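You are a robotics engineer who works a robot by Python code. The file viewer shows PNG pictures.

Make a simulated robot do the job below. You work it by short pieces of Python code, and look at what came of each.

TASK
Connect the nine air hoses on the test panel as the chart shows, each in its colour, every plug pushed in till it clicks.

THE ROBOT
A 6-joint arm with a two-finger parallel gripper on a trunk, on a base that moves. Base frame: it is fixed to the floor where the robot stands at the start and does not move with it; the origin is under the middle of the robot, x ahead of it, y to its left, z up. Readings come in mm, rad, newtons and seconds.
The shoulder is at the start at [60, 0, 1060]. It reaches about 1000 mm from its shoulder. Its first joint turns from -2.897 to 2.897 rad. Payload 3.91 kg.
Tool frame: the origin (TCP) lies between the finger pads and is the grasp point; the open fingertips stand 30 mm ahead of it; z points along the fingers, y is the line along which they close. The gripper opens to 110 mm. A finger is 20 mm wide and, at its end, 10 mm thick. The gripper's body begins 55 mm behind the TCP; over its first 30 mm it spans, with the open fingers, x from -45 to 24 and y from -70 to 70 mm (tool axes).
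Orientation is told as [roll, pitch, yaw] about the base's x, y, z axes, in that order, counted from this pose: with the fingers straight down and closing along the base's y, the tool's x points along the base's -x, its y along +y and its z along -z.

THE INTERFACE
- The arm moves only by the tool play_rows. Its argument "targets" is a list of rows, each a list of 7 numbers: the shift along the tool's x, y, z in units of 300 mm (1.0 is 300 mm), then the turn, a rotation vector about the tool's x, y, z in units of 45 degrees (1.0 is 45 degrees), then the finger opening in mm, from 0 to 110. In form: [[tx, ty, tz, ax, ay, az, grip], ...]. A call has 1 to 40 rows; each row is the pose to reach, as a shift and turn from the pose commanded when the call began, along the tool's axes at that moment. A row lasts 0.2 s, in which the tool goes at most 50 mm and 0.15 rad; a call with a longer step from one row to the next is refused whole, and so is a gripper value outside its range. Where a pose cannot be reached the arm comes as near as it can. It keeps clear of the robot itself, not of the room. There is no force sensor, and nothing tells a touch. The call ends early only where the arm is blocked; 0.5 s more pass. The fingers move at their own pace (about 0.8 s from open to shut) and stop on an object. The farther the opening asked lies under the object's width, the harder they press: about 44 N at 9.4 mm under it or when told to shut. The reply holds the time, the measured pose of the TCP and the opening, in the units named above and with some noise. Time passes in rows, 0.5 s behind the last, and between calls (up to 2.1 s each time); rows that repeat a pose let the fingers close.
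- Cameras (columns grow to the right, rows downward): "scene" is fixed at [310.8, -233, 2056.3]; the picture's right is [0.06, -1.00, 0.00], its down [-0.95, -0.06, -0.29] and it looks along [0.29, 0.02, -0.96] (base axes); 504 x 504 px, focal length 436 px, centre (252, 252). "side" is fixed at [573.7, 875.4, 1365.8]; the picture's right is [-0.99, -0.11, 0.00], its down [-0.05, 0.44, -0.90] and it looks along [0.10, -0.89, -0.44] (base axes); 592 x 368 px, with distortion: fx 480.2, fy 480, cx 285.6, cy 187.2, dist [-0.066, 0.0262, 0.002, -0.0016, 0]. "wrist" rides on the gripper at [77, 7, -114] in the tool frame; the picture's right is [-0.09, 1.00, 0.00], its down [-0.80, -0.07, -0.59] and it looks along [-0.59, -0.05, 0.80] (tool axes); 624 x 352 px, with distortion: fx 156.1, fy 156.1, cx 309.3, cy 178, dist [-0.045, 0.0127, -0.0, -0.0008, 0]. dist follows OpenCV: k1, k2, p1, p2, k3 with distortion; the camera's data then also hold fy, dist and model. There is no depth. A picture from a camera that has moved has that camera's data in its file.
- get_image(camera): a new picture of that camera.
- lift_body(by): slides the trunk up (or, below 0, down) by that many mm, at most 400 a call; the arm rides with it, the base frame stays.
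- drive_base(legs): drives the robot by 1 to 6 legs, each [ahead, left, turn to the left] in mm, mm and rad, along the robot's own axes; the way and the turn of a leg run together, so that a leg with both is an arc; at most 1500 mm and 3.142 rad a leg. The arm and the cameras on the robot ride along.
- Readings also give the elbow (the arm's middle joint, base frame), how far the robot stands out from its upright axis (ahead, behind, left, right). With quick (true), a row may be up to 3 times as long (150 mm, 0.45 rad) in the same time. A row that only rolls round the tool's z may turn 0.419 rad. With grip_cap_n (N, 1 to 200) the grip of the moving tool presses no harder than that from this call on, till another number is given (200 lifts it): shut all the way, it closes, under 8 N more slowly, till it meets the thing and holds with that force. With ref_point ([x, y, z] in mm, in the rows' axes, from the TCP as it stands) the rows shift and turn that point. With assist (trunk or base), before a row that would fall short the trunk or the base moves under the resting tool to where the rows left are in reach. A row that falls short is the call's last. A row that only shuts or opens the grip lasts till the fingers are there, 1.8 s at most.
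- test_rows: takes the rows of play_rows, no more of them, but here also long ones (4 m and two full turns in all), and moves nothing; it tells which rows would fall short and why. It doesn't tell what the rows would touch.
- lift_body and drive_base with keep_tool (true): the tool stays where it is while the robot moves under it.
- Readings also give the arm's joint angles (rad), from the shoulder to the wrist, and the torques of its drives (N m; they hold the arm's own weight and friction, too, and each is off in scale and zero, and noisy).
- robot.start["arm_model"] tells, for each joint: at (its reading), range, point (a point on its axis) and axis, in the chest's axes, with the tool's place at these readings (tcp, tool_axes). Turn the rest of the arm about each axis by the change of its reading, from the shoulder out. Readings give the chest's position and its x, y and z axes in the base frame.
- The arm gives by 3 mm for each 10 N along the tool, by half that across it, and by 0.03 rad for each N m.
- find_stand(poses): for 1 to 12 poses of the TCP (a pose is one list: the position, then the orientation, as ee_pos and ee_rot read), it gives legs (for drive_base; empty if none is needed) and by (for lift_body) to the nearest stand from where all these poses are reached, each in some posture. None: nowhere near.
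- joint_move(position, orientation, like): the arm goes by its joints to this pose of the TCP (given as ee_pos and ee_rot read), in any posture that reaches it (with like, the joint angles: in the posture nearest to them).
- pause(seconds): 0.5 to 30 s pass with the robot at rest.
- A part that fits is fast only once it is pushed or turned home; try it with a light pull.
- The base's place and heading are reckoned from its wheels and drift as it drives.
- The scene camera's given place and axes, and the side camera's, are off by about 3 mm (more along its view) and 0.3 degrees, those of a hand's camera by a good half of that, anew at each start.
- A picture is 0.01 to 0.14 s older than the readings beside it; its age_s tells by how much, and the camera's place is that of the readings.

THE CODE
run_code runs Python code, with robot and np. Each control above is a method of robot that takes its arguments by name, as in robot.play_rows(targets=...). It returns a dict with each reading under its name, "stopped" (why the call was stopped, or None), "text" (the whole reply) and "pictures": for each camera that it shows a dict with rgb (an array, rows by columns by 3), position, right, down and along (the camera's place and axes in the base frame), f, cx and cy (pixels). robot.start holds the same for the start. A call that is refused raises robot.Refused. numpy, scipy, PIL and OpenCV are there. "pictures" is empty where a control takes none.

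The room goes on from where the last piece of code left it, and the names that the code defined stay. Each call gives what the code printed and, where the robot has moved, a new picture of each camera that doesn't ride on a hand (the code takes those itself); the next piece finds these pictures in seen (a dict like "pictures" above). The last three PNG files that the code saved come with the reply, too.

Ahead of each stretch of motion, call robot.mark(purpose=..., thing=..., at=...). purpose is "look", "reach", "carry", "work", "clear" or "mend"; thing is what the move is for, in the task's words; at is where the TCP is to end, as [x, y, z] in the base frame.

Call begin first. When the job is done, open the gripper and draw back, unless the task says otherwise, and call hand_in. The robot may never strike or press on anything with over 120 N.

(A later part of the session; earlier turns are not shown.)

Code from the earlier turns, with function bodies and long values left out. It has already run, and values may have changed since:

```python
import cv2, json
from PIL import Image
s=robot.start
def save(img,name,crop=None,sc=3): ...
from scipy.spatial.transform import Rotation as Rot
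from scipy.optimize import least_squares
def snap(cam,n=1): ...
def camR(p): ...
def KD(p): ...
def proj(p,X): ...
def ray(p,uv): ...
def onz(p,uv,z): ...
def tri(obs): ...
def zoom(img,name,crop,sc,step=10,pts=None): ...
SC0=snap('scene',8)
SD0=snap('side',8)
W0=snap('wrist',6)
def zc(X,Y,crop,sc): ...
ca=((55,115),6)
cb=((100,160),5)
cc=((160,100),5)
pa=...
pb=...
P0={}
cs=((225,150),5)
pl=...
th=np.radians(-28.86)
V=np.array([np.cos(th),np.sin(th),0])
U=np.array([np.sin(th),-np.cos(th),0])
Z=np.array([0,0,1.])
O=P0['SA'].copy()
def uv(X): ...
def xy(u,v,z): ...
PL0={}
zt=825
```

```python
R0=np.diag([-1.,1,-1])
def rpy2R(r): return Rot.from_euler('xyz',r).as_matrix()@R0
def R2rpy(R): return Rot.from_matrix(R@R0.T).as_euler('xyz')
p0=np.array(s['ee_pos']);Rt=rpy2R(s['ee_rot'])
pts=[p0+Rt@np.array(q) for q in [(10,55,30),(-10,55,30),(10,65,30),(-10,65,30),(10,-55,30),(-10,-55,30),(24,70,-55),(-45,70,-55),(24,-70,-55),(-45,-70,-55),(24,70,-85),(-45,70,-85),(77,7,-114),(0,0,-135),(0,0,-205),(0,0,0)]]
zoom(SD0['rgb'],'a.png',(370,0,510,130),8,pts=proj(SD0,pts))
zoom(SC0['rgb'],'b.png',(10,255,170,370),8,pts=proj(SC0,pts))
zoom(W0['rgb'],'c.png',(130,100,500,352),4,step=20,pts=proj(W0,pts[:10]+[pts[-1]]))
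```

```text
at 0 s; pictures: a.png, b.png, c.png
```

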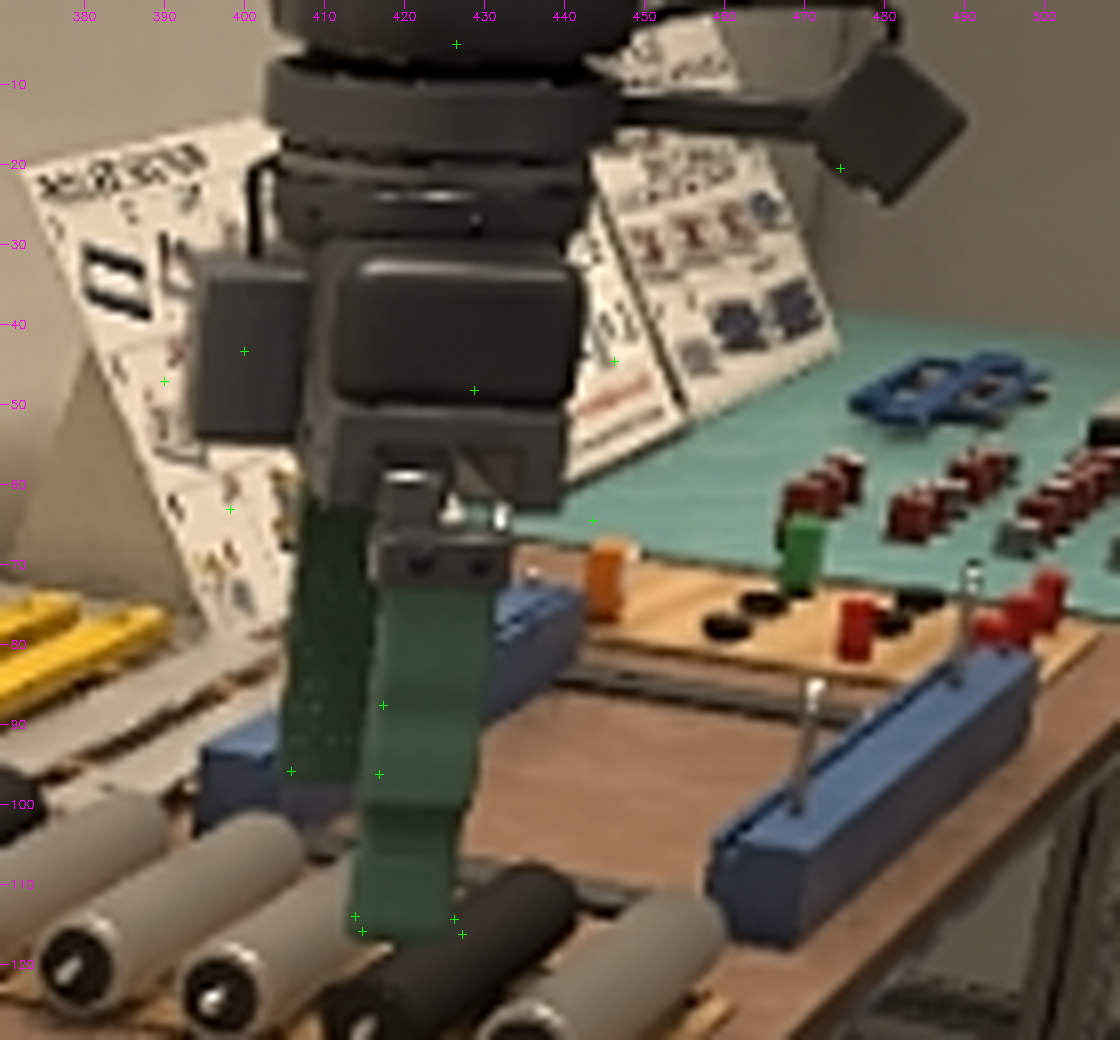

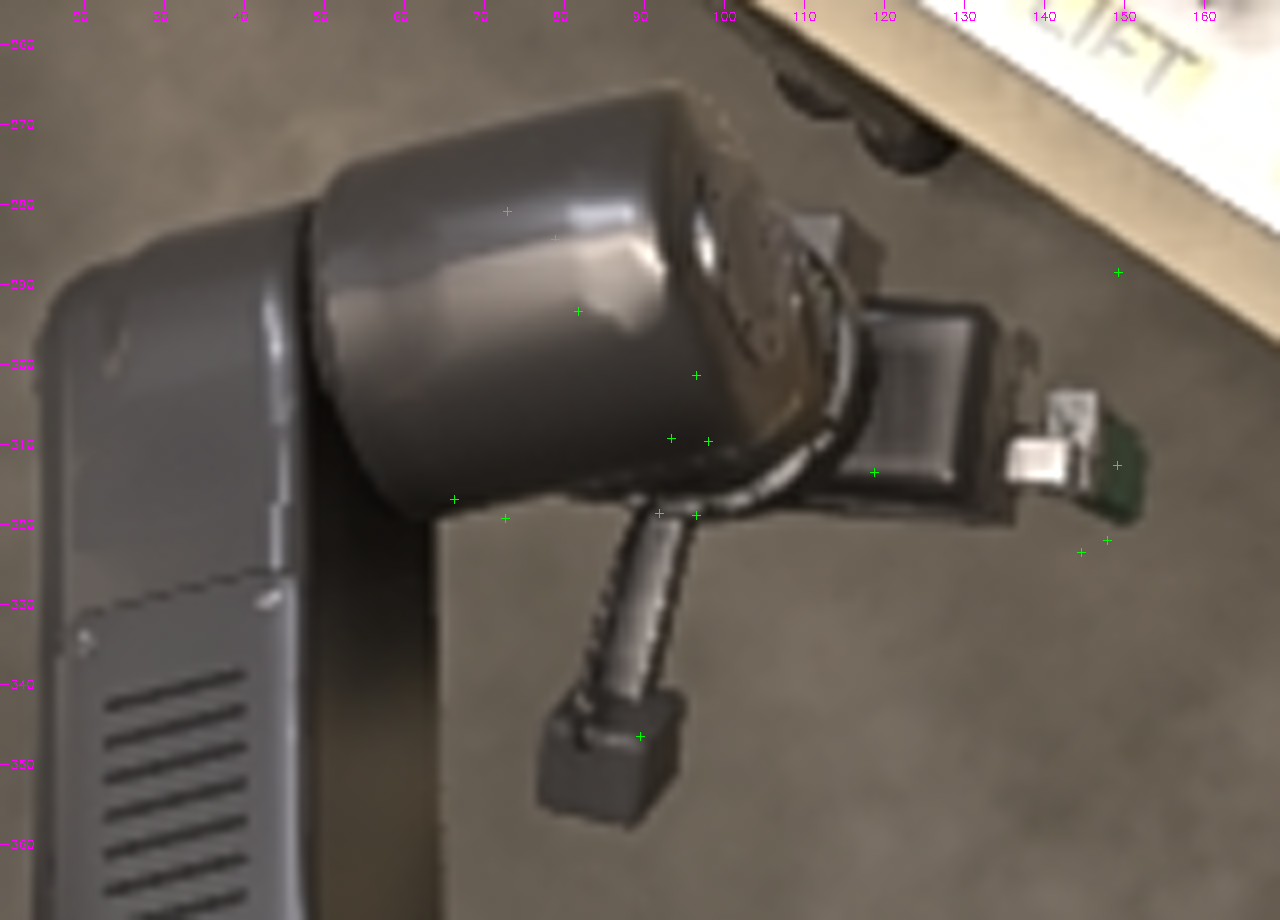

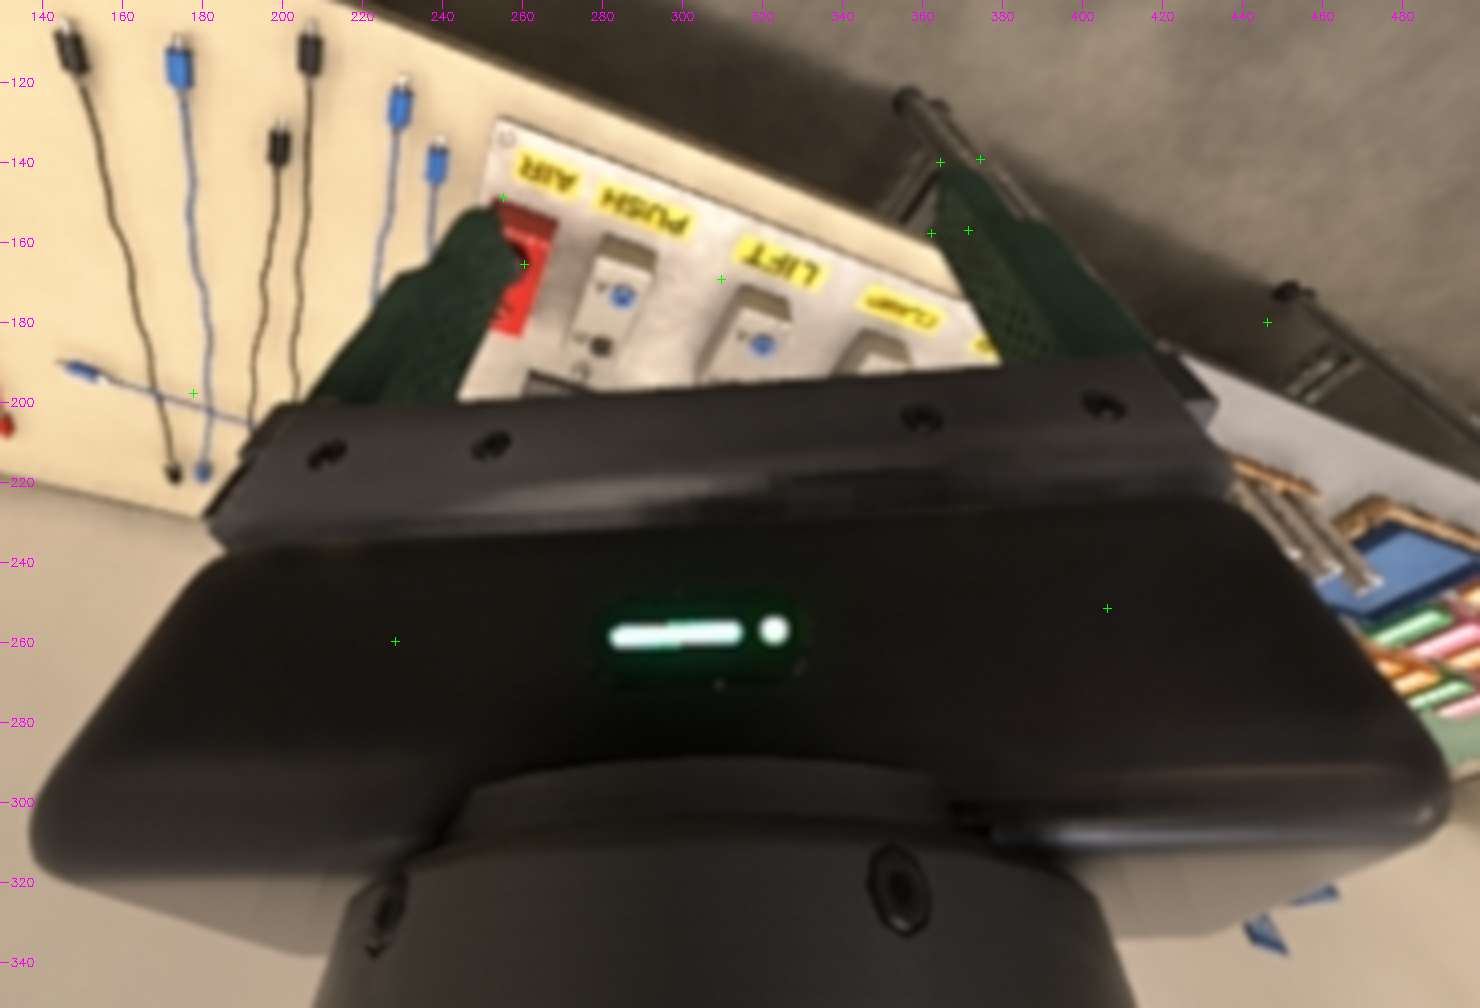

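```python
AM=s['arm_model']; JI=[0,1,3,4,5,6]
q_at=np.array(AM['at'])[JI]; JP=np.array(AM['point'])[JI]; JA=np.array(AM['axis'])[JI]; JA/=np.linalg.norm(JA,axis=1)[:,None]; JR=np.array(AM['range'])[JI]
T_p=np.array(AM['tcp']); T_R=np.array(AM['tool_axes']).T
def rotm(a,t):
    K=np.array([[0,-a[2],a[1]],[a[2],0,-a[0]],[-a[1],a[0],0]]); return np.eye(3)+np.sin(t)*K+(1-np.cos(t))*K@K
def fk(q,full=False):
    R=np.eye(3);t=np.zeros(3);ps=[];ax=[]
    for i in range(6):
        ps.append(R@JP[i]+t);ax.append(R@JA[i])
        Ri=rotm(JA[i],q[i]-q_at[i]); t=R@(JP[i]-Ri@JP[i])+t; R=R@Ri
    p=R@T_p+t
    return (p,R@T_R,np.array(ps),np.array(ax)) if full else (p,R@T_R)
def ik(p,R,q0,it=60):
    q=np.array(q0,float)
    for i in range(it):
        pp,RR,ps,ax=fk(q,True)
        e=np.r_[(p-pp)/300,Rot.from_matrix(R@RR.T).as_rotvec()]
        if np.linalg.norm(e)<1e-5: return q,True
        J=np.vstack([np.cross(ax,pp-ps).T/300,ax.T])
        dq=J.T@np.linalg.solve(J@J.T+1e-4*np.eye(6),e); n=np.abs(dq).max()
        q=q+dq*min(1,0.3/n)
    return q,np.linalg.norm(e)<1e-3
def hdir(deg): return np.cos(np.radians(deg))*U+np.sin(np.radians(deg))*V   # 0:+u, 90:+v
def R_from(a,n,al):
    # a: plug axis to its tip; n: the side of the plug that lay on the bench; al: angle fingers-plug
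    al=np.radians(al); z=np.cos(al)*a+np.sin(al)*n; x=np.sin(al)*a-np.cos(al)*n
    return np.stack([x,np.cross(z,x),z],1)
def R_pick(tipdeg,al): return R_from(hdir(tipdeg),-Z,al)
def R_ins(leandeg,al): return R_from(-Z,-hdir(leandeg),al)
def tochest(p,R,st):
    c,h=st; Rz=rotm(Z,h); return Rz.T@(p-c),Rz.T@R
def solve(p,R,st,seeds=None):
    pc,Rc=tochest(p,R,st); out=[]
    az=-np.arctan2(pc[1],pc[0]-60)
    for q4 in (0,-1.3,1.3):
      for q5 in (1.2,-0.8):
        for q6 in (-2,0,2):
            q,ok=ik(pc,Rc,[az,0.5,1.6,q4,q5,q6],40)
            q=(q+np.pi)%(2*np.pi)-np.pi
            if ok and q[2]>0 and not any(np.abs(q-o).max()<0.05 for o in out): out.append(q)
    return [(q,np.minimum(q-JR[:,0],JR[:,1]-q).min()) for q in out]
al=45
tests={'X_r':(xy(812,333,826),R_pick(0,al)),'X_l':(xy(430,330,826),R_pick(180,al)),'b1n':(xy(522,-23,826),R_pick(-90,al)),'k3n':(xy(770,-7,826),R_pick(-90,al)),'k4n':(xy(961,-56,826),R_pick(-90,al)),
'b1f':(xy(497,458,826),R_pick(90,al)),'k2f':(xy(664,491,826),R_pick(90,al)),'k4f':(xy(961,425,826),R_pick(90,al)),'tr':(xy(540,330,826),R_pick(20,al))}
for k in ['1B','4A','SA','PA']:
    for l in (0,90,180,-90): tests[k+'_%d'%l]=(P0[k]+[0,0,15],R_ins(l,al))
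st=(xy(450,-460,1100),th)
for k,(g,R) in tests.items():
    print(k,[(np.round(q,1).tolist(),round(m,2)) for q,m in solve(g-27*R[:,2],R,st)])
```

```text
X_r [([0.2, 1.6, 0.4, -0.9, 1.1, -1.4], np.float64(0.37)), ([0.3, 1.5, 0.3, 2.3, -1.2, 1.5], np.float64(0.22))]
X_l [([0.1, 1.5, 0.4, 0.8, 1.5, 1.3], np.float64(0.33)), ([0.3, 1.5, 0.5, -2.4, -1.4, -2.1], np.float64(0.49))]
b1n [([0.0, 1.2, 1.4, -0.0, 1.4, -0.0], np.float64(0.61)), ([0.2, 1.2, 1.3, 3.0, -1.4, 3.0], np.float64(-0.1))]
k3n [([0.4, 1.3, 1.0, -0.3, 1.5, -0.3], np.float64(0.46)), ([0.6, 1.3, 0.9, 2.7, -1.6, 2.7], np.float64(0.14))]
k4n [([0.7, 1.5, 0.7, -0.5, 1.7, -0.6], np.float64(0.35)), ([0.9, 1.4, 0.5, 2.6, -1.7, 2.4], np.float64(0.28))]
b1f [([-0.0, 1.4, 0.7, -0.1, 0.2, -3.0], np.float64(-0.03)), ([0.1, 1.4, 0.8, -2.5, -0.2, -0.8], np.float64(0.38))]
k2f [([0.2, 1.6, 0.3, 0.3, 0.5, 2.7], np.float64(0.25)), ([0.4, 1.6, 0.4, -2.6, -0.5, -0.8], np.float64(0.28))]
k4f []
tr [([-0.1, 1.4, 1.0, -1.0, 0.9, -1.1], np.float64(0.69)), ([-0.0, 1.3, 0.7, 2.2, -1.0, 1.7], np.float64(0.63))]
1B_0 [([-0.3, 1.2, 0.8, 0.9, 1.0, -1.7], np.float64(0.74)), ([-0.2, 1.2, 1.0, -2.1, -1.0, 1.2], np.float64(0.71))]
1B_90 []
1B_180 []
1B_-90 [([-0.6, 1.1, 1.4, -1.6, 0.4, 2.1], np.float64(0.9)), ([-0.6, 1.1, 1.1, 2.2, -0.5, -1.8], np.float64(0.7))]
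4A_0 [([-0.0, 1.1, 1.1, 0.9, 1.1, -2.0], np.float64(0.86)), ([0.1, 1.1, 1.3, -2.2, -1.1, 0.8], np.float64(0.66))]
4A_90 [([-0.3, 1.5, 0.2, 0.2, 2.2, -2.8], np.float64(-0.17)), ([-0.1, 1.5, 0.2, -3.1, -2.2, 0.1], np.float64(-0.2))]
4A_180 [([-0.5, 1.2, 1.0, -0.7, 1.4, 2.4], np.float64(0.58)), ([-0.4, 1.2, 0.8, 2.4, -1.5, -1.0], np.float64(0.44))]
4A_-90 [([-0.3, 0.9, 1.5, 1.4, -0.2, -1.1], np.float64(1.13)), ([-0.2, 0.9, 1.7, -2.8, 0.3, 2.9], np.float64(0.08))]
SA_0 [([-0.7, 0.9, 1.4, 1.2, 0.6, -1.9], np.float64(1.09)), ([-0.6, 1.0, 1.7, -1.4, -0.6, 0.6], np.float64(0.92))]
SA_90 [([-0.8, 1.3, 0.6, 0.5, 1.8, -2.4], np.float64(0.17)), ([-0.6, 1.4, 0.7, -2.7, -1.8, 0.5], np.float64(0.13))]
SA_180 [([-1.1, 1.4, 0.6, -0.4, 1.9, 2.7], np.float64(0.15)), ([-0.9, 1.4, 0.5, 2.7, -1.9, -0.7], np.float64(0.1))]
SA_-90 [([-1.1, 1.0, 1.7, -1.5, 0.7, 2.5], np.float64(0.54)), ([-1.0, 1.0, 1.4, 2.0, -0.7, -1.2], np.float64(0.89))]
PA_0 [([0.1, 0.9, 1.7, 1.0, 1.0, -2.4], np.float64(0.58)), ([0.3, 0.9, 2.0, -2.0, -0.9, 0.3], np.float64(0.67))]
PA_90 [([-0.3, 1.1, 1.3, 0.2, 1.6, -2.9], np.float64(0.06)), ([-0.0, 1.1, 1.3, -3.1, -1.6, 0.0], np.float64(-0.25))]
PA_180 [([-0.7, 1.0, 1.7, -0.7, 1.1, 2.8], np.float64(0.25)), ([-0.5, 0.9, 1.5, 2.4, -1.2, -0.6], np.float64(0.46))]
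PA_-90 [([-0.1, 0.9, 2.3, -3.0, 0.8, -3.1], np.float64(-0.17)), ([-0.6, 0.8, 2.2, 0.7, -0.7, -0.1], np.float64(0.49))]
at 0 s; pictures: none, as the robot has not moved
```

```python
for i in range(4):
    w=robot.get_image(camera='wrist'); p=w['pictures']['wrist']; print(w['text'],w['taken'],p['position'],np.array2string(p['along'],precision=5),p['age_s'], (p['rgb'].astype(float)-W0['rgb']).std())
print([m for m in dir(robot) if not m.startswith('_')])
r=robot.test_rows(targets=[[0,0,0.1,0,0,0,110]]); print(r)
tests={'X_r':(xy(812,333,826),R_pick(0,al)),'X_l':(xy(430,330,826),R_pick(180,al)),'b1n':(xy(522,-23,826),R_pick(-90,al)),'k4n':(xy(961,-56,826),R_pick(-90,al)),
'b1f':(xy(500,360,826),R_pick(80,al)),'k3f':(xy(700,400,826),R_pick(50,al)),'tr':(xy(540,330,826),R_pick(20,al))}
for k in ['1B','2B','4A','SA','SB','CA','PA','AP']:
    tests[k]=(P0[k]+[0,0,15],R_ins(25 if k in('1B','2B') else 0,al))
for st in [(xy(450,-460,1060),0),(xy(400,-450,1060),0)]:
  print(st)
  for k,(g,R) in tests.items():
    print(k,[(np.round(q,1).tolist(),round(float(m),2)) for q,m in solve(g-27*R[:,2],R,st) if q[4]>0])
```

```text
taken  [ 360.3   55.8 1273. ] [ 0.5917 -0.0517 -0.8045] 0.046 3.1550088305584127
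taken  [ 360.3   55.8 1273. ] [ 0.5917 -0.0517 -0.8045] 0.046 1.2030212132983178
taken  [ 360.3   55.8 1273. ] [ 0.5917 -0.0517 -0.8045] 0.046 4.303826779060871
taken  [ 360.3   55.8 1273. ] [ 0.5917 -0.0517 -0.8045] 0.046 1.5926829977236006
['Refused', 'start']
{'stopped': None, 'text': 'every row is in reach', 'every row is in reach': '', 'pictures': {}}
(array([ 186.39,  106.48, 1060.  ]), 0)
X_r [([0.7, 1.6, 0.3, -0.8, 1.2, -1.5], 0.26)]
X_l [([0.7, 1.5, 0.3, 0.8, 1.5, 1.3], 0.27)]
b1n [([0.6, 1.1, 1.3, -0.0, 1.5, -0.0], 0.53)]
k4n [([1.2, 1.5, 0.5, -0.5, 1.8, -0.7], 0.24)]
b1f []
k3f [([0.7, 1.4, 0.8, -1.0, 0.4, -1.8], 0.7)]
tr [([0.4, 1.3, 1.0, -1.0, 0.9, -1.2], 0.75)]
1B [([0.2, 1.3, 0.4, 0.8, 1.6, -1.8], 0.38)]
2B [([0.3, 1.3, 0.5, 0.8, 1.6, -1.9], 0.42)]
4A [([0.5, 1.0, 1.1, 0.8, 1.2, -2.0], 0.78)]
SA [([-0.1, 0.8, 1.5, 1.2, 0.7, -1.8], 1.15)]
SB [([-0.1, 0.9, 1.3, 1.1, 0.7, -1.8], 1.15)]
CA [([0.1, 0.8, 1.6, 1.2, 0.8, -2.1], 0.93)]
PA [([0.7, 0.8, 1.7, 0.9, 1.1, -2.3], 0.66)]
AP [([0.8, 0.9, 1.4, 0.8, 1.2, -2.3], 0.7)]
(array([ 219.28,  145.44, 1060.  ]), 0)
X_r [([0.8, 1.6, 0.2, -0.8, 1.2, -1.6], 0.16)]
X_l [([0.7, 1.5, 0.3, 0.8, 1.6, 1.3], 0.25)]
b1n [([0.7, 1.1, 1.4, -0.1, 1.5, -0.1], 0.55)]
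k4n [([1.3, 1.6, 0.2, -0.6, 1.9, -0.8], 0.14)]
b1f []
k3f [([0.8, 1.4, 0.8, -1.0, 0.4, -1.9], 0.69)]
tr [([0.5, 1.3, 1.0, -1.1, 0.9, -1.2], 0.77)]
1B [([0.3, 1.3, 0.5, 0.8, 1.5, -1.9], 0.46)]
2B [([0.4, 1.3, 0.6, 0.7, 1.6, -2.0], 0.42)]
4A [([0.6, 1.0, 1.1, 0.8, 1.3, -2.0], 0.73)]
SA [([-0.0, 0.8, 1.6, 1.2, 0.7, -2.0], 1.03)]
SB [([0.0, 0.9, 1.4, 1.1, 0.8, -1.9], 1.13)]
CA [([0.2, 0.8, 1.7, 1.2, 0.8, -2.2], 0.83)]
PA [([0.8, 0.8, 1.7, 0.9, 1.1, -2.4], 0.61)]
AP [([0.9, 0.9, 1.4, 0.7, 1.3, -2.3], 0.66)]
at 0 s; pictures: scene, side
```

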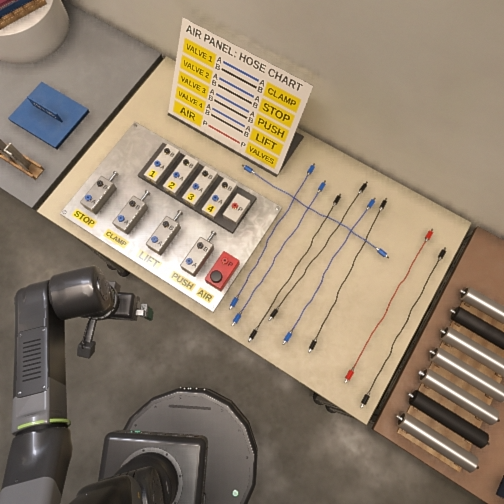

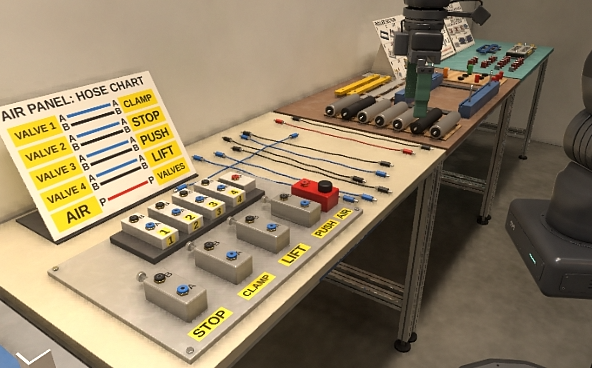

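```python
D=xy(470,-450,0)[:2]; h=th/2
leg=rotm(Z,-h)[:2,:2]@D/(np.sin(h)/h)
print(D,leg)
robot.mark(purpose='reach',thing='blue hose lying across the others',at=xy(420,-15,1158).round().tolist())
r=robot.drive_base(legs=[[float(leg[0]),float(leg[1]),float(th)]])
print(r['text'])
LOG=[]
def wsnap(tag,r=None,n=6):
    p=snap('wrist',n); p['tag']=tag; p['r']={k:v for k,v in (r or {}).items() if k not in('pictures','text')}; LOG.append(p); return p
W=wsnap('stand',r)
Rm=rpy2R(r['ee_rot']); print(Rm.T@(W['position']-r['ee_pos']), Rm.T@camR(W)); print(Rt.T@(W0['position']-p0), Rt.T@camR(W0))
zoom(W['rgb'],'a.png',(60,40,460,260),4,step=20,pts=proj(W,list(P0.values())+list(PL0.values())))
```

```text
[185.49  84.14] [160.37 129.07]
clock: 1.9
ee_pos: [589.6, -80.5, 1158.1]
ee_rot: [0.0, -0.001, -0.499]
gripper_width: 109.8
joint angles: [-0.305, 0.19, 0.0, 1.604, 0.0, 1.347, 0.305]
joint torques: [0.44, -13.9, -0.02, -11.32, -0.97, -0.03, -0.07]
elbow: [268.1, 47.5, 1491.6]
trunk travel left (down, up): [-475.0, 65.0]
robot x, y, heading: [186.2, 80.2, -0.498]
stands out: [480.0, 280.0, 280.0, 280.0]
chest position: [185.2, 83.7, 1061.3]
chest axes: [[0.878, -0.4787, 0.0001], [0.4787, 0.878, 0.0001], [-0.0001, -0.0001, 1.0]]
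[  74.92    7.28 -115.07] [[-0.09 -0.8  -0.59]
 [ 1.   -0.07 -0.05]
 [-0.   -0.59  0.81]]
[  75.43    6.   -114.85] [[-0.09 -0.8  -0.59]
 [ 1.   -0.07 -0.05]
 [-0.   -0.6   0.8 ]]
at 2 s; pictures: scene, side, a.png
```

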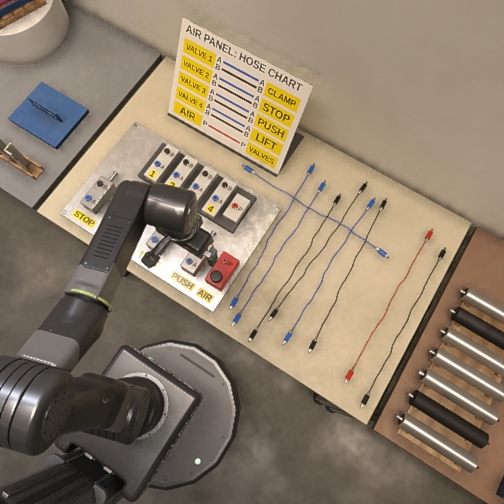

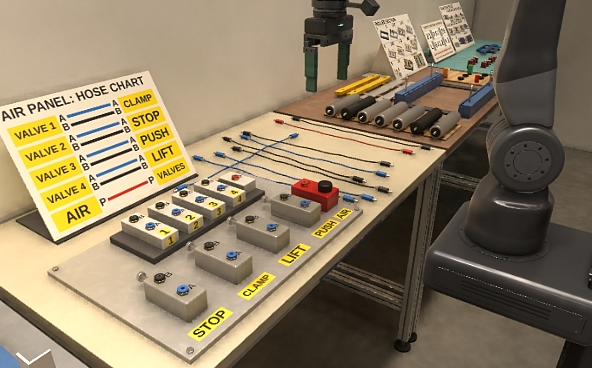

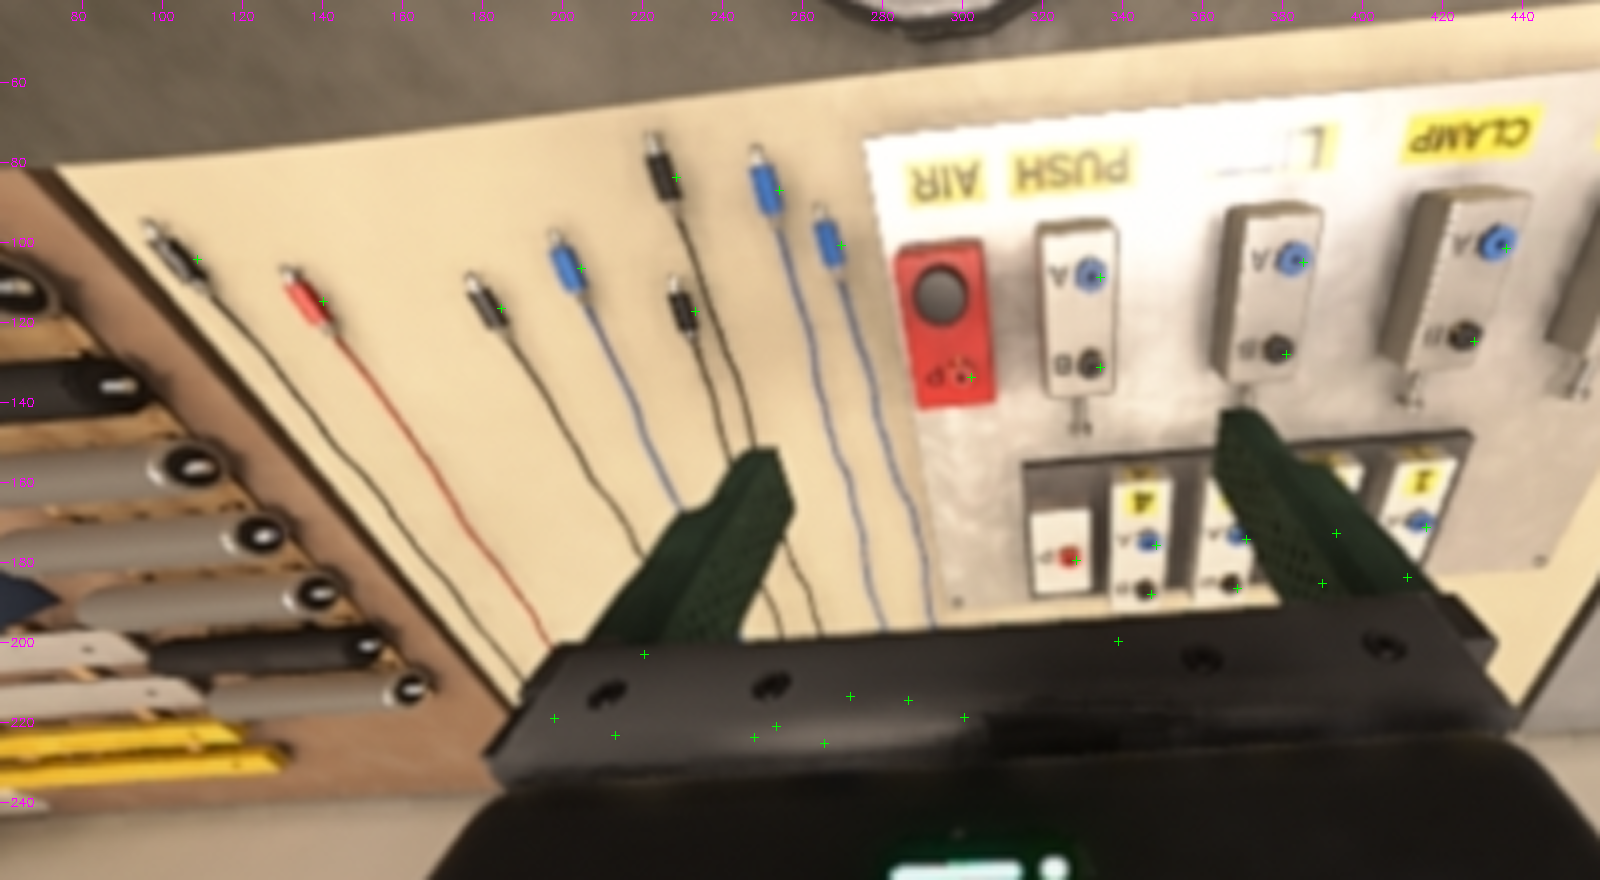

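```python
cw=((60,40),4)
ob={'PA':(1090,274),'PB':(1090,364),'LA':(1294,258),'LB':(1278,350),'CA':(1498,242),'CB':(1465,336),'VP':(1069,556),'4A':(1148,540),'4B':(1145,589),'1A':(1421,521),'AP':(960,373),
'b1n':(828,243),'b2n':(766,188),'k1n':(663,175),'k2n':(682,310),'b3n':(567,268),'k3n':(486,305),'rn':(306,301),'k4n':(180,258)}
ALL={**P0,**PL0}
cen=xy(400,150,0)
def TT(X,x): return (np.array(X)-cen)@rotm(Z,x[3]).T+cen+x[:3]
f=lambda x:np.concatenate([proj(W,TT(ALL[k],x))[0]-zc(*v,*cw) for k,v in ob.items()])
so=least_squares(f,np.zeros(4)); print(so.x[:3],np.degrees(so.x[3]),f(so.x).std()); XF=so.x
from scipy.interpolate import CubicSpline, PchipInterpolator
from scipy.spatial.transform import RotationSpline
S={'p':np.array(r['ee_pos']),'R':rpy2R(r['ee_rot']),'g':110.,'r':r}
def stand():
    r=S['r']; A=np.array(r['chest axes']); return np.array(r['chest position']),np.arctan2(A[0][1],A[0][0])
def path(wps,v=32.,w=0.125,nmin=2):
    # wps: list of (p,R,g); smooth path from the commanded pose; returns poses per row
    ps=np.array([S['p']]+[a[0] for a in wps]); Rs=[S['R']]+[a[1] for a in wps]; gs=np.array([S['g']]+[a[2] for a in wps],float)
    ang=[np.linalg.norm(Rot.from_matrix(Rs[i].T@Rs[i+1]).as_rotvec()) for i in range(len(wps))]
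    L=np.maximum(np.maximum(np.linalg.norm(np.diff(ps,axis=0),axis=1)/v,np.array(ang)/w),1e-3); t=np.r_[0,np.cumsum(L)]
    if len(wps)==1: fp=lambda x: ps[0]+np.outer(x/t[-1],ps[1]-ps[0])
    else: fp=PchipInterpolator(t,ps)
    from scipy.spatial.transform import Slerp
    fr=Slerp(t,Rot.from_matrix(Rs))
    x=np.linspace(0,t[-1],400); P=fp(x); Q=fr(x)
    d=np.maximum(np.linalg.norm(np.diff(P,axis=0),axis=1)/v,(Q[:-1].inv()*Q[1:]).magnitude()/w)+1e-9; c=np.r_[0,np.cumsum(d)]
    n=max(nmin,int(np.ceil(c[-1]+1.2)))
    wt=np.ones(n)
    if n>=4: wt[0]=.6; wt[-1]=.35; wt[-2]=.8
    elif n>=2: wt[-1]=.6
    xs=np.interp(np.cumsum(wt)/wt.sum()*c[-1],c,x); xs[-1]=t[-1]
    return [(p,R,float(g)) for p,R,g in zip(fp(xs),fr(xs).as_matrix(),np.interp(xs,t,gs))]
def torows(poses):
    return [[*map(float,S['R'].T@(p-S['p'])/300),*map(float,Rot.from_matrix(S['R'].T@R).as_rotvec()/(np.pi/4)),float(g)] for p,R,g in poses]
def boxd(P,lo,hi):
    d=np.maximum(np.maximum(np.array(lo)-P,P-np.array(hi)),0); return np.linalg.norm(d,axis=1)
BOX={'table':([-130,-110,0],[2000,570,820]),'plate':([-68,-79,0],[488,298,830]),'valves':([85,155,0],[415,272,880]),'air':([422,-25,0],[482,75,889]),'wall':([-999,575,0],[2000,999,3000])}
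for i,u0 in enumerate((0,120,240,360)): BOX['cyl%d'%i]=([u0-14,-22,0],[u0+34,76,880])
def world_uv(P):  # odometry frame -> panel map
    Q=(np.atleast_2d(P)-cen-XF[:3])@rotm(Z,XF[3])+cen-O; return np.stack([Q@U,Q@V,Q[:,2]],1)
def W_(u,v,z): return TT(xy(u,v,z),XF)
def clear(P,rad):
    Q=world_uv(P); out={k:(boxd(Q,*b)-rad).min() for k,b in BOX.items()}
    cv_=np.array([0,153,259.])/300.8; C=Q-[0,383,826]; a=C@cv_; b=C@np.array([0,-259,153.])/300.8
    out['chart']=(boxd(np.stack([C[:,0],a,b],1),[3,0,-100],[421,301,0])-rad).min()
    k=min(out,key=out.get); return out[k],k
GP=np.array([(x,y,z) for x in(-24,24) for y in np.linspace(-63,63,7) for z in(-55,-100)]+[(-45,y,z) for y in(-25,25) for z in(-60,-100)]+[(x,y,z) for x,z in((102,-123),(85,-107),(87,-140),(70,-125)) for y in(-6,22)],float)
def check(poses,verbose=True):
    q=np.array(S['r']['joint angles'])[JI]; st=stand(); worst=(999,); mm=9; dqm=0; q5m=9
    for i,(p,R,g) in enumerate(poses):
        q2,ok=ik(*tochest(p,R,st),q); dqm=max(dqm,np.abs(q2-q).max()); q=q2
        if not ok: print('no ik at row',i)
        mm=min(mm,np.minimum(q-JR[:,0],JR[:,1]-q).min()); q5m=min(q5m,abs(q[4]))
        _,_,ps,ax=fk(q,True); Rz=rotm(Z,st[1]); ps=ps@Rz.T+st[0]; ax=ax@Rz.T
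        wc=ps[4]; j=wc+ax[4]*((ps[3]-wc)@ax[4])
        A=[j+(ps[3]-j)*t for t in np.linspace(0,1,6)]+[j+(wc-j)*t for t in(.5,1,1.3)]+[p-R[:,2]*d for d in(140,170)]
        for nm,(d,k) in (('arm',clear(np.array(A),55)),('hand',clear(GP@R.T+p,0))):
            if d<worst[0]: worst=(round(float(d),1),nm,k,i)
    if verbose: print('rows',len(poses),'clear',worst,'jointmargin %.2f maxdq %.2f min|q5| %.2f'%(mm,dqm,q5m),'q',q)
    return worst,mm,q
def play(poses,**kw):
    for i in range(0,len(poses),40):
        ch=poses[i:i+40]; r=robot.play_rows(targets=torows(ch),**kw); S['r']=r
        S['p'],S['R'],S['g']=ch[-1]
        e=np.array(r['ee_pos'])-S['p']; er=Rot.from_matrix(rpy2R(r['ee_rot'])@S['R'].T).as_rotvec()
        print('t',r['clock'],'stop',r['stopped'],'err',e,'mrad',(er*1000).round(0),'grip',r['gripper_width'],'chest z',r['chest position'][2])
        if r['stopped'] or np.linalg.norm(e)>12: print(r['text']); raise RuntimeError('stopped')
    return r
def tcp_for(C,a,n,al,sF=5.5,gap=1.5,rad=6.5):
    R=R_from(a,n,al); nF=rad-gap-10*np.cos(np.radians(al))
    return C+sF*a+nF*n-30*R[:,2],R
AL=40
C=TT(PL0['X_r'],XF); C[2]=826.5+XF[2]
d=onz(SC0,zc(814,538,*cs),826.5)-onz(SC0,zc(757,491,*cs),826.5); a=rotm(Z,XF[3])@d/np.linalg.norm(d); print(C,np.degrees(np.arctan2(a@V,a@U)))
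pg,Rg=tcp_for(C,a,-Z,AL)
pre=pg+Z*70-a*25
ps_=path([(pre+Z*70-a*60,Rg,40),(pre,Rg,36)]); check(ps_); print(robot.test_rows(targets=torows(ps_))['text'])
check(ps_+[(pg,Rg,36)])
```

```text
[-6.3  -4.24  2.  ] 0.2001948494646221 0.37124533100625373
[ 701.19 -597.23  828.5 ] -10.509082108045472
rows 21 clear (102.5, 'hand', 'table', 20) jointmargin 0.23 maxdq 0.12 min|q5| 1.37 q [ 0.15  1.49  0.36 -0.88  1.43 -1.34]
every row is in reach
rows 22 clear (32.5, 'hand', 'table', 21) jointmargin 0.23 maxdq 0.12 min|q5| 1.36 q [ 0.18  1.6   0.3  -0.9   1.36 -1.31]
at 2 s; pictures: scene, side
```

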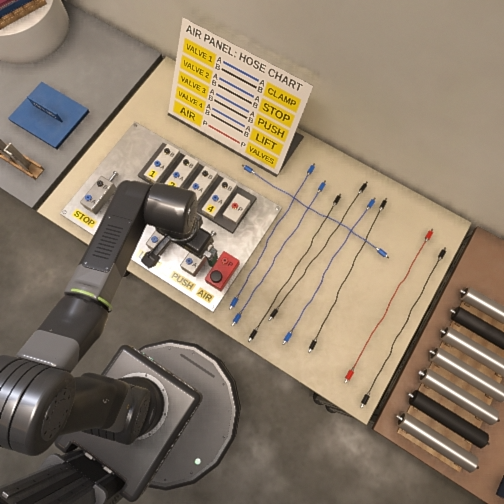

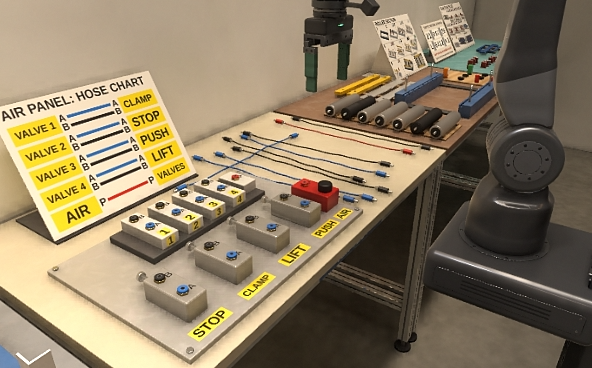

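```python
robot.mark(purpose='reach',thing='blue hose, first plug',at=pg.round().tolist())
r=play(ps_); print(r['text'])
W=wsnap('X_r pre',r)
Rm=rpy2R(r['ee_rot']); print(Rm.T@(W['position']-r['ee_pos']))
zoom(W['rgb'],'a.png',(0,0,624,230),2.5.__int__()+0,step=20,pts=proj(W,TT(list(PL0.values()),XF)))
zoom(W['rgb'],'b.png',(260,120,360,200),10,step=10,pts=proj(W,TT(list(PL0.values()),XF)))
```

```text
t 7.2 stop None err [-1.24 -0.21 -0.14] mrad [-1.  2.  1.] grip 36.8 chest z 1059.9
clock: 7.2
ee_pos: [726.9, -564.6, 920.3]
ee_rot: [0.001, 0.875, 0.885]
gripper_width: 36.8
joint angles: [0.148, 1.47, 0.0, 0.384, -0.887, 1.421, -1.326]
joint torques: [0.53, -46.62, -0.06, -11.41, -1.42, 0.3, -0.08]
elbow: [576.7, -200.8, 1152.9]
joints allow a turn about the tool's z of: [4.189, -1.571]
trunk travel left (down, up): [-475.0, 65.0]
robot x, y, heading: [186.3, 80.3, -0.498]
stands out: [863.0, 280.0, 280.0, 343.0]
chest position: [187.1, 81.1, 1059.9]
chest axes: [[0.8782, -0.4784, -0.0024], [0.4784, 0.8782, 0.0006], [0.0018, -0.0016, 1.0]]
[  76.36    5.07 -115.89]
at 7 s; pictures: scene, side, a.png, b.png
```

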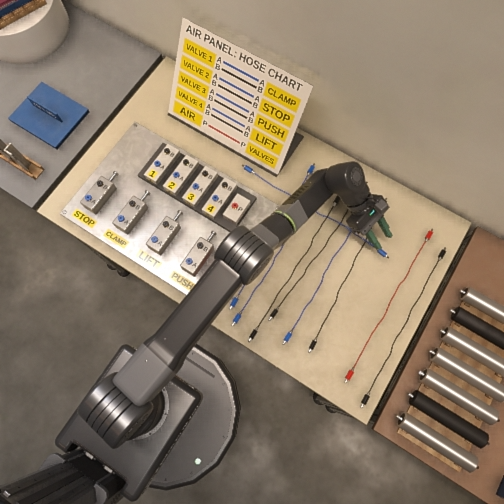

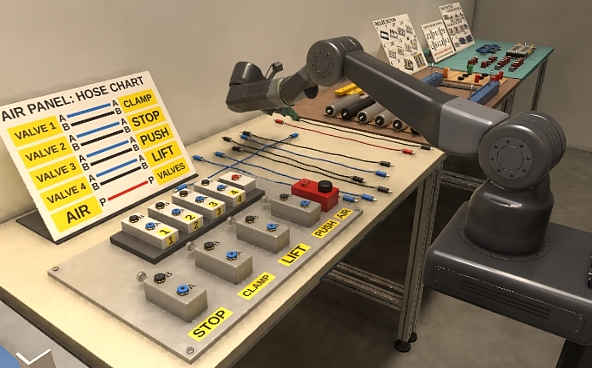

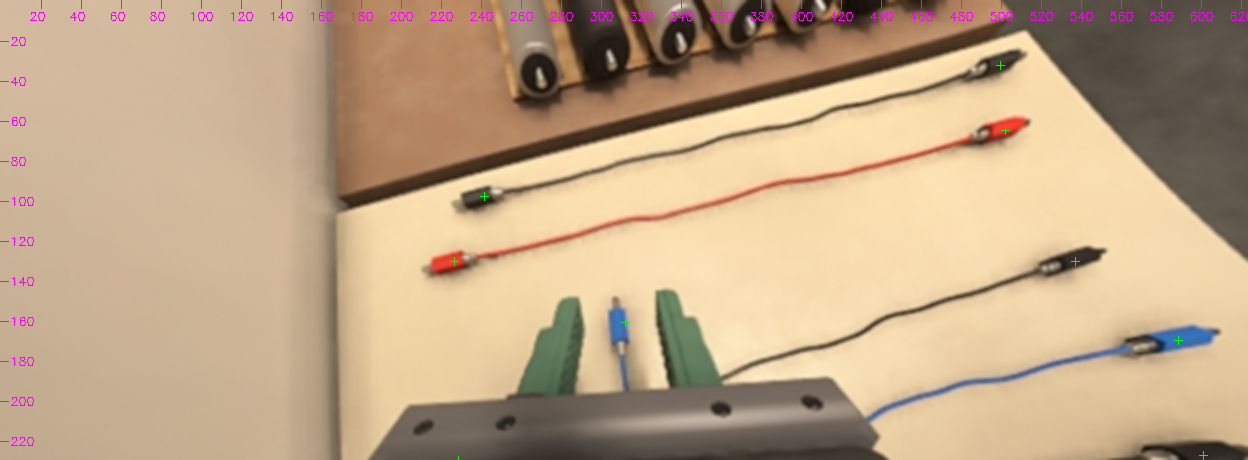

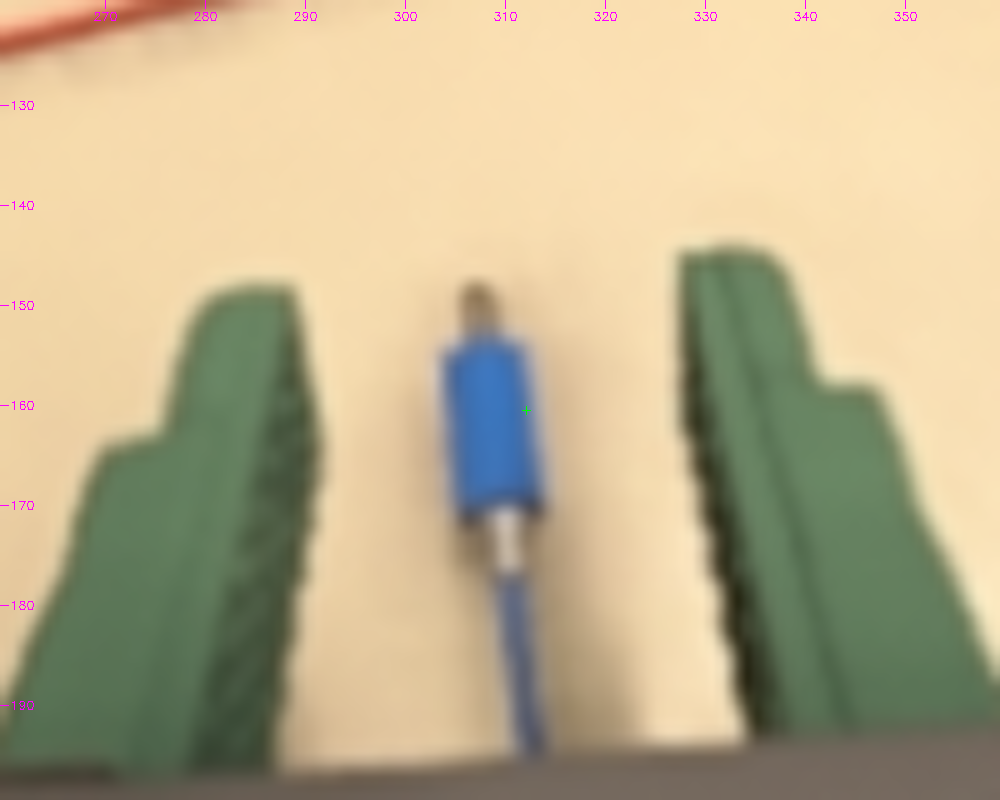

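```python
from scipy.special import erf
def basis(a):
    a=a/np.linalg.norm(a); b=np.cross(a,Z if abs(a[2])<.9 else U); b/=np.linalg.norm(b); return a,b,np.cross(a,b)
ANG=np.linspace(0,2*np.pi,24,endpoint=False)
def cyl(C,a,s0,s1,r0,r1=None):
    a,b,c=basis(a); ring=np.outer(np.cos(ANG),b)+np.outer(np.sin(ANG),c)
    return np.vstack([C+a*s0+r0*ring,C+a*s1+(r0 if r1 is None else r1)*ring])
from scipy.spatial import ConvexHull
def soft(cam,P,G,sig):
    eq=ConvexHull(proj(cam,P),qhull_options='QJ Pp').equations
    d=(G@eq[:,:2].T+eq[:,2]).max(1); return .5-.5*erf(d/(sig*1.414))
def grid(cam,P,m):
    uv_=proj(cam,P); H,Wd=cam['rgb'].shape[:2]
    x0,y0=np.maximum(np.floor(uv_.min(0)-m).astype(int),0); x1,y1=np.minimum(np.ceil(uv_.max(0)+m).astype(int)+1,[Wd,H])
    xx,yy=np.meshgrid(np.arange(x0,x1),np.arange(y0,y1)); G=np.stack([xx.ravel(),yy.ravel()],1).astype(float)
    eq=ConvexHull(uv_).equations; G=G[(G@eq[:,:2].T+eq[:,2]).max(1)<m]
    return G,cam['rgb'][G[:,1].astype(int),G[:,0].astype(int)].astype(float)
def resid(cam,parts,G,I,sig,ret=False):
    # parts: front to back list of point sets; each gets a colour with a linear gradient
    rem=np.ones(len(G)); cols=[]; g=(G-G.mean(0))/10
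    for P in parts:
        al=soft(cam,P,G,sig)*rem; rem=rem-al
        c=(al@g)/(al.sum()+1e-6); cols+=[al,al*(g[:,0]-c[0]),al*(g[:,1]-c[1])]
    cols+=[rem,rem*g[:,0],rem*g[:,1]]
    A=np.stack(cols,1); reg=np.diag([1e-3,.05,.05]*(len(parts)+1))
    co=np.linalg.solve(A.T@A+reg,A.T@I)
    if ret: return A@co
    e=I-A@co; l=e.mean(1,keepdims=True)
    return (e-0.4*l).ravel()
DIM=dict(rb=6.5,Lb=24.,rt=2.6,Lt=10.,rf=3.,Lf=9.)
def plugparts(cam,C,a,D=None):
    D=D or DIM; h=D['Lb']/2
    b=cyl(C,a,-h,h,D['rb']); t=cyl(C,a,h,h+D['Lt'],D['rt']); f=cyl(C,a,-h-D['Lf'],-h,D['rf'])
    sc=(cam['position']-C)@a
    return [t,b,f] if sc>h else ([f,b,t] if sc<-h else [b,t,f])
def adir(y,p=0): return np.array([np.cos(y)*np.cos(p),np.sin(y)*np.cos(p),np.sin(p)])
def outline(cam,parts,crop,sc,name=None):
    im=zoom(cam['rgb'],None,crop,sc)
    for P in parts:
        q=proj(cam,P); q=q[ConvexHull(q,qhull_options='QJ Pp').vertices]; q=((q-crop[:2]+.5)*sc-.5)
        cv2.polylines(im,[np.round(q*16).astype(np.int32)],True,(0,255,0),1,cv2.LINE_AA,4)
    if name: Image.fromarray(im).save(name)
    return im
def cropat(cam,X,hw,hh=None):
    c=proj(cam,X)[0].round().astype(int); hh=hh or hw; H,Wd=cam['rgb'].shape[:2]
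    x0=int(np.clip(c[0]-hw,0,Wd-2*hw)); y0=int(np.clip(c[1]-hh,0,H-2*hh)); return (x0,y0,x0+2*hw,y0+2*hh)
def fitplug(cam,C,a,sig=.8,m=3.,pitch=0.):
    x=np.array([C[0],C[1],np.arctan2(a[1],a[0])*20])
    for sg,mm in ((1.6,m+2),(sig,m)):
        G,I=grid(cam,np.vstack(plugparts(cam,np.array([x[0],x[1],C[2]]),adir(x[2]/20,pitch))),mm); x0=x.copy()
        so=least_squares(lambda d:resid(cam,plugparts(cam,np.array([x0[0]+d[0]-10,x0[1]+d[1]-10,C[2]]),adir((x0[2]+d[2]-10)/20,pitch)),G,I,sg),np.ones(3)*10,diff_step=5e-3,loss='soft_l1',f_scale=10)
        x=x0+so.x-10
    return np.array([x[0],x[1],C[2]]),adir(x[2]/20,pitch),so.fun.std()
C1=onz(W,(308.6,162),828.5); C1,a1,e=fitplug(W,C1,a); print(C1,np.degrees(np.arctan2(a1@V,a1@U)),e)
G,I=grid(W,np.vstack(plugparts(W,C1,a1)),3)
def fd(x): return resid(W,plugparts(W,C1+[x[0]-10,x[1]-10,0],adir(np.arctan2(a1[1],a1[0])+(x[2]-10)/20),dict(zip(DIM,x[3:9]))),G,I,x[9])
so=least_squares(fd,[10,10,10,*DIM.values(),.8],diff_step=1e-2); print(so.x,so.fun.std())
outline(W,plugparts(W,C1,a1),cropat(W,C1,30),12,'a.png')
for k in ['k3n','b3n','rn','k4n']:
    o=[]
    for cam in LOG:
        c0=TT(PL0[k],XF); c0[2]=828.5; c,aa,e=fitplug(cam,c0,-V); o.append((cam,proj(cam,c)[0]))
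    print(k,tri(o),TT(PL0[k],XF))
```

```text
[ 707.35 -598.87  828.5 ] -9.901426878531867 9.02051207077493
[10.32 10.25 10.    6.45 24.07  3.   11.32  2.67  7.34  1.1 ] 7.972710869987667
k3n (array([ 423.76, -400.25,  826.33]), [array([-0.06, -0.  ]), array([-0.06,  0.09])]) [ 422.9  -398.25  828.22]
b3n (array([ 440.91, -329.4 ,  826.39]), [array([-0.09, -0.01]), array([-0.11,  0.15])]) [ 439.59 -327.8   828.77]
rn (array([ 351.18, -502.64,  826.54]), [array([-0.31,  0.03]), array([-0.24,  0.47])]) [ 348.5  -499.19  828.54]
k4n (array([ 289.06, -545.77,  826.81]), [array([-0.1 ,  0.01]), array([-0.07,  0.14])]) [ 288.35 -542.15  827.4 ]
at 7 s; pictures: a.png
```

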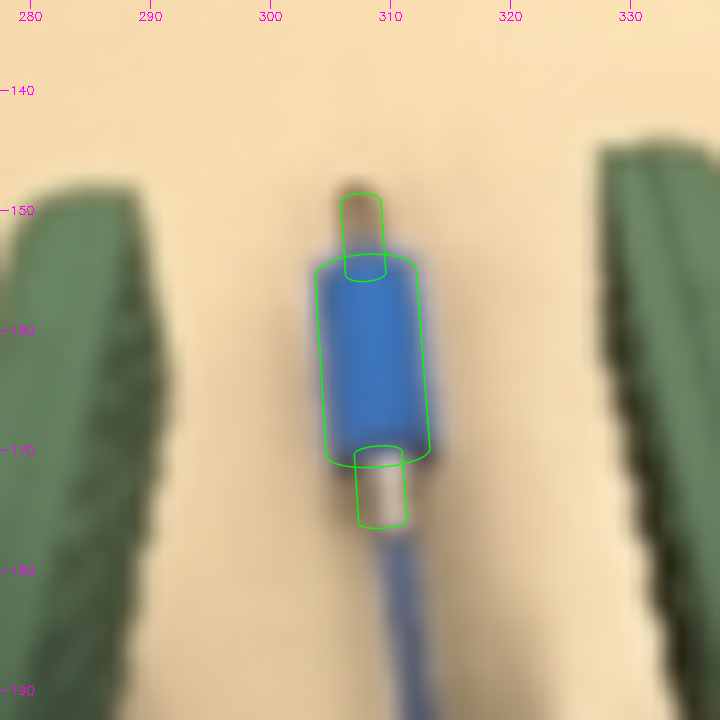

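```python
DIM.update(rt=2.9,Lt=11.5,rf=2.9,Lf=8.)
def handeye():
    ps=[];Rs=[]
    for c in LOG:
        if 'ee_pos' in c['r']:
            Rm=rpy2R(c['r']['ee_rot']); ps.append(Rm.T@(c['position']-c['r']['ee_pos'])); Rs.append(Rm.T@camR(c))
    ps.append(Rt.T@(W0['position']-p0)); Rs.append(Rt.T@camR(W0))
    return np.mean(ps,0),Rot.from_matrix(Rs).mean().as_matrix(),np.std(ps,0)
HEp,HER,sd=handeye(); print(HEp,sd)
def toolcam(c,p=None,R=None):
    p=HEp if p is None else p; R=HER if R is None else R
    q=dict(c); q.update(position=p,right=R[:,0],down=R[:,1],along=R[:,2]); return q
def finger(g,sg,z0=5): return np.array([(x,sg*(g/2+t),z) for x in(-10,10) for t in(0,10) for z in(z0,30)],float)
ims=[]
for c,g in((LOG[0],109.8),(LOG[1],36.8)):
    tc=toolcam(c); row=[]
    for sg in(-1,1):
        row.append(outline(tc,[finger(g,sg)],cropat(tc,[0,sg*(g/2+5),25],20),14))
    ims.append(np.hstack(row))
Image.fromarray(np.vstack(ims)).save('a.png')
```

```text
[  75.57    6.12 -115.27] [0.6  0.91 0.45]
at 7 s; pictures: a.png
```

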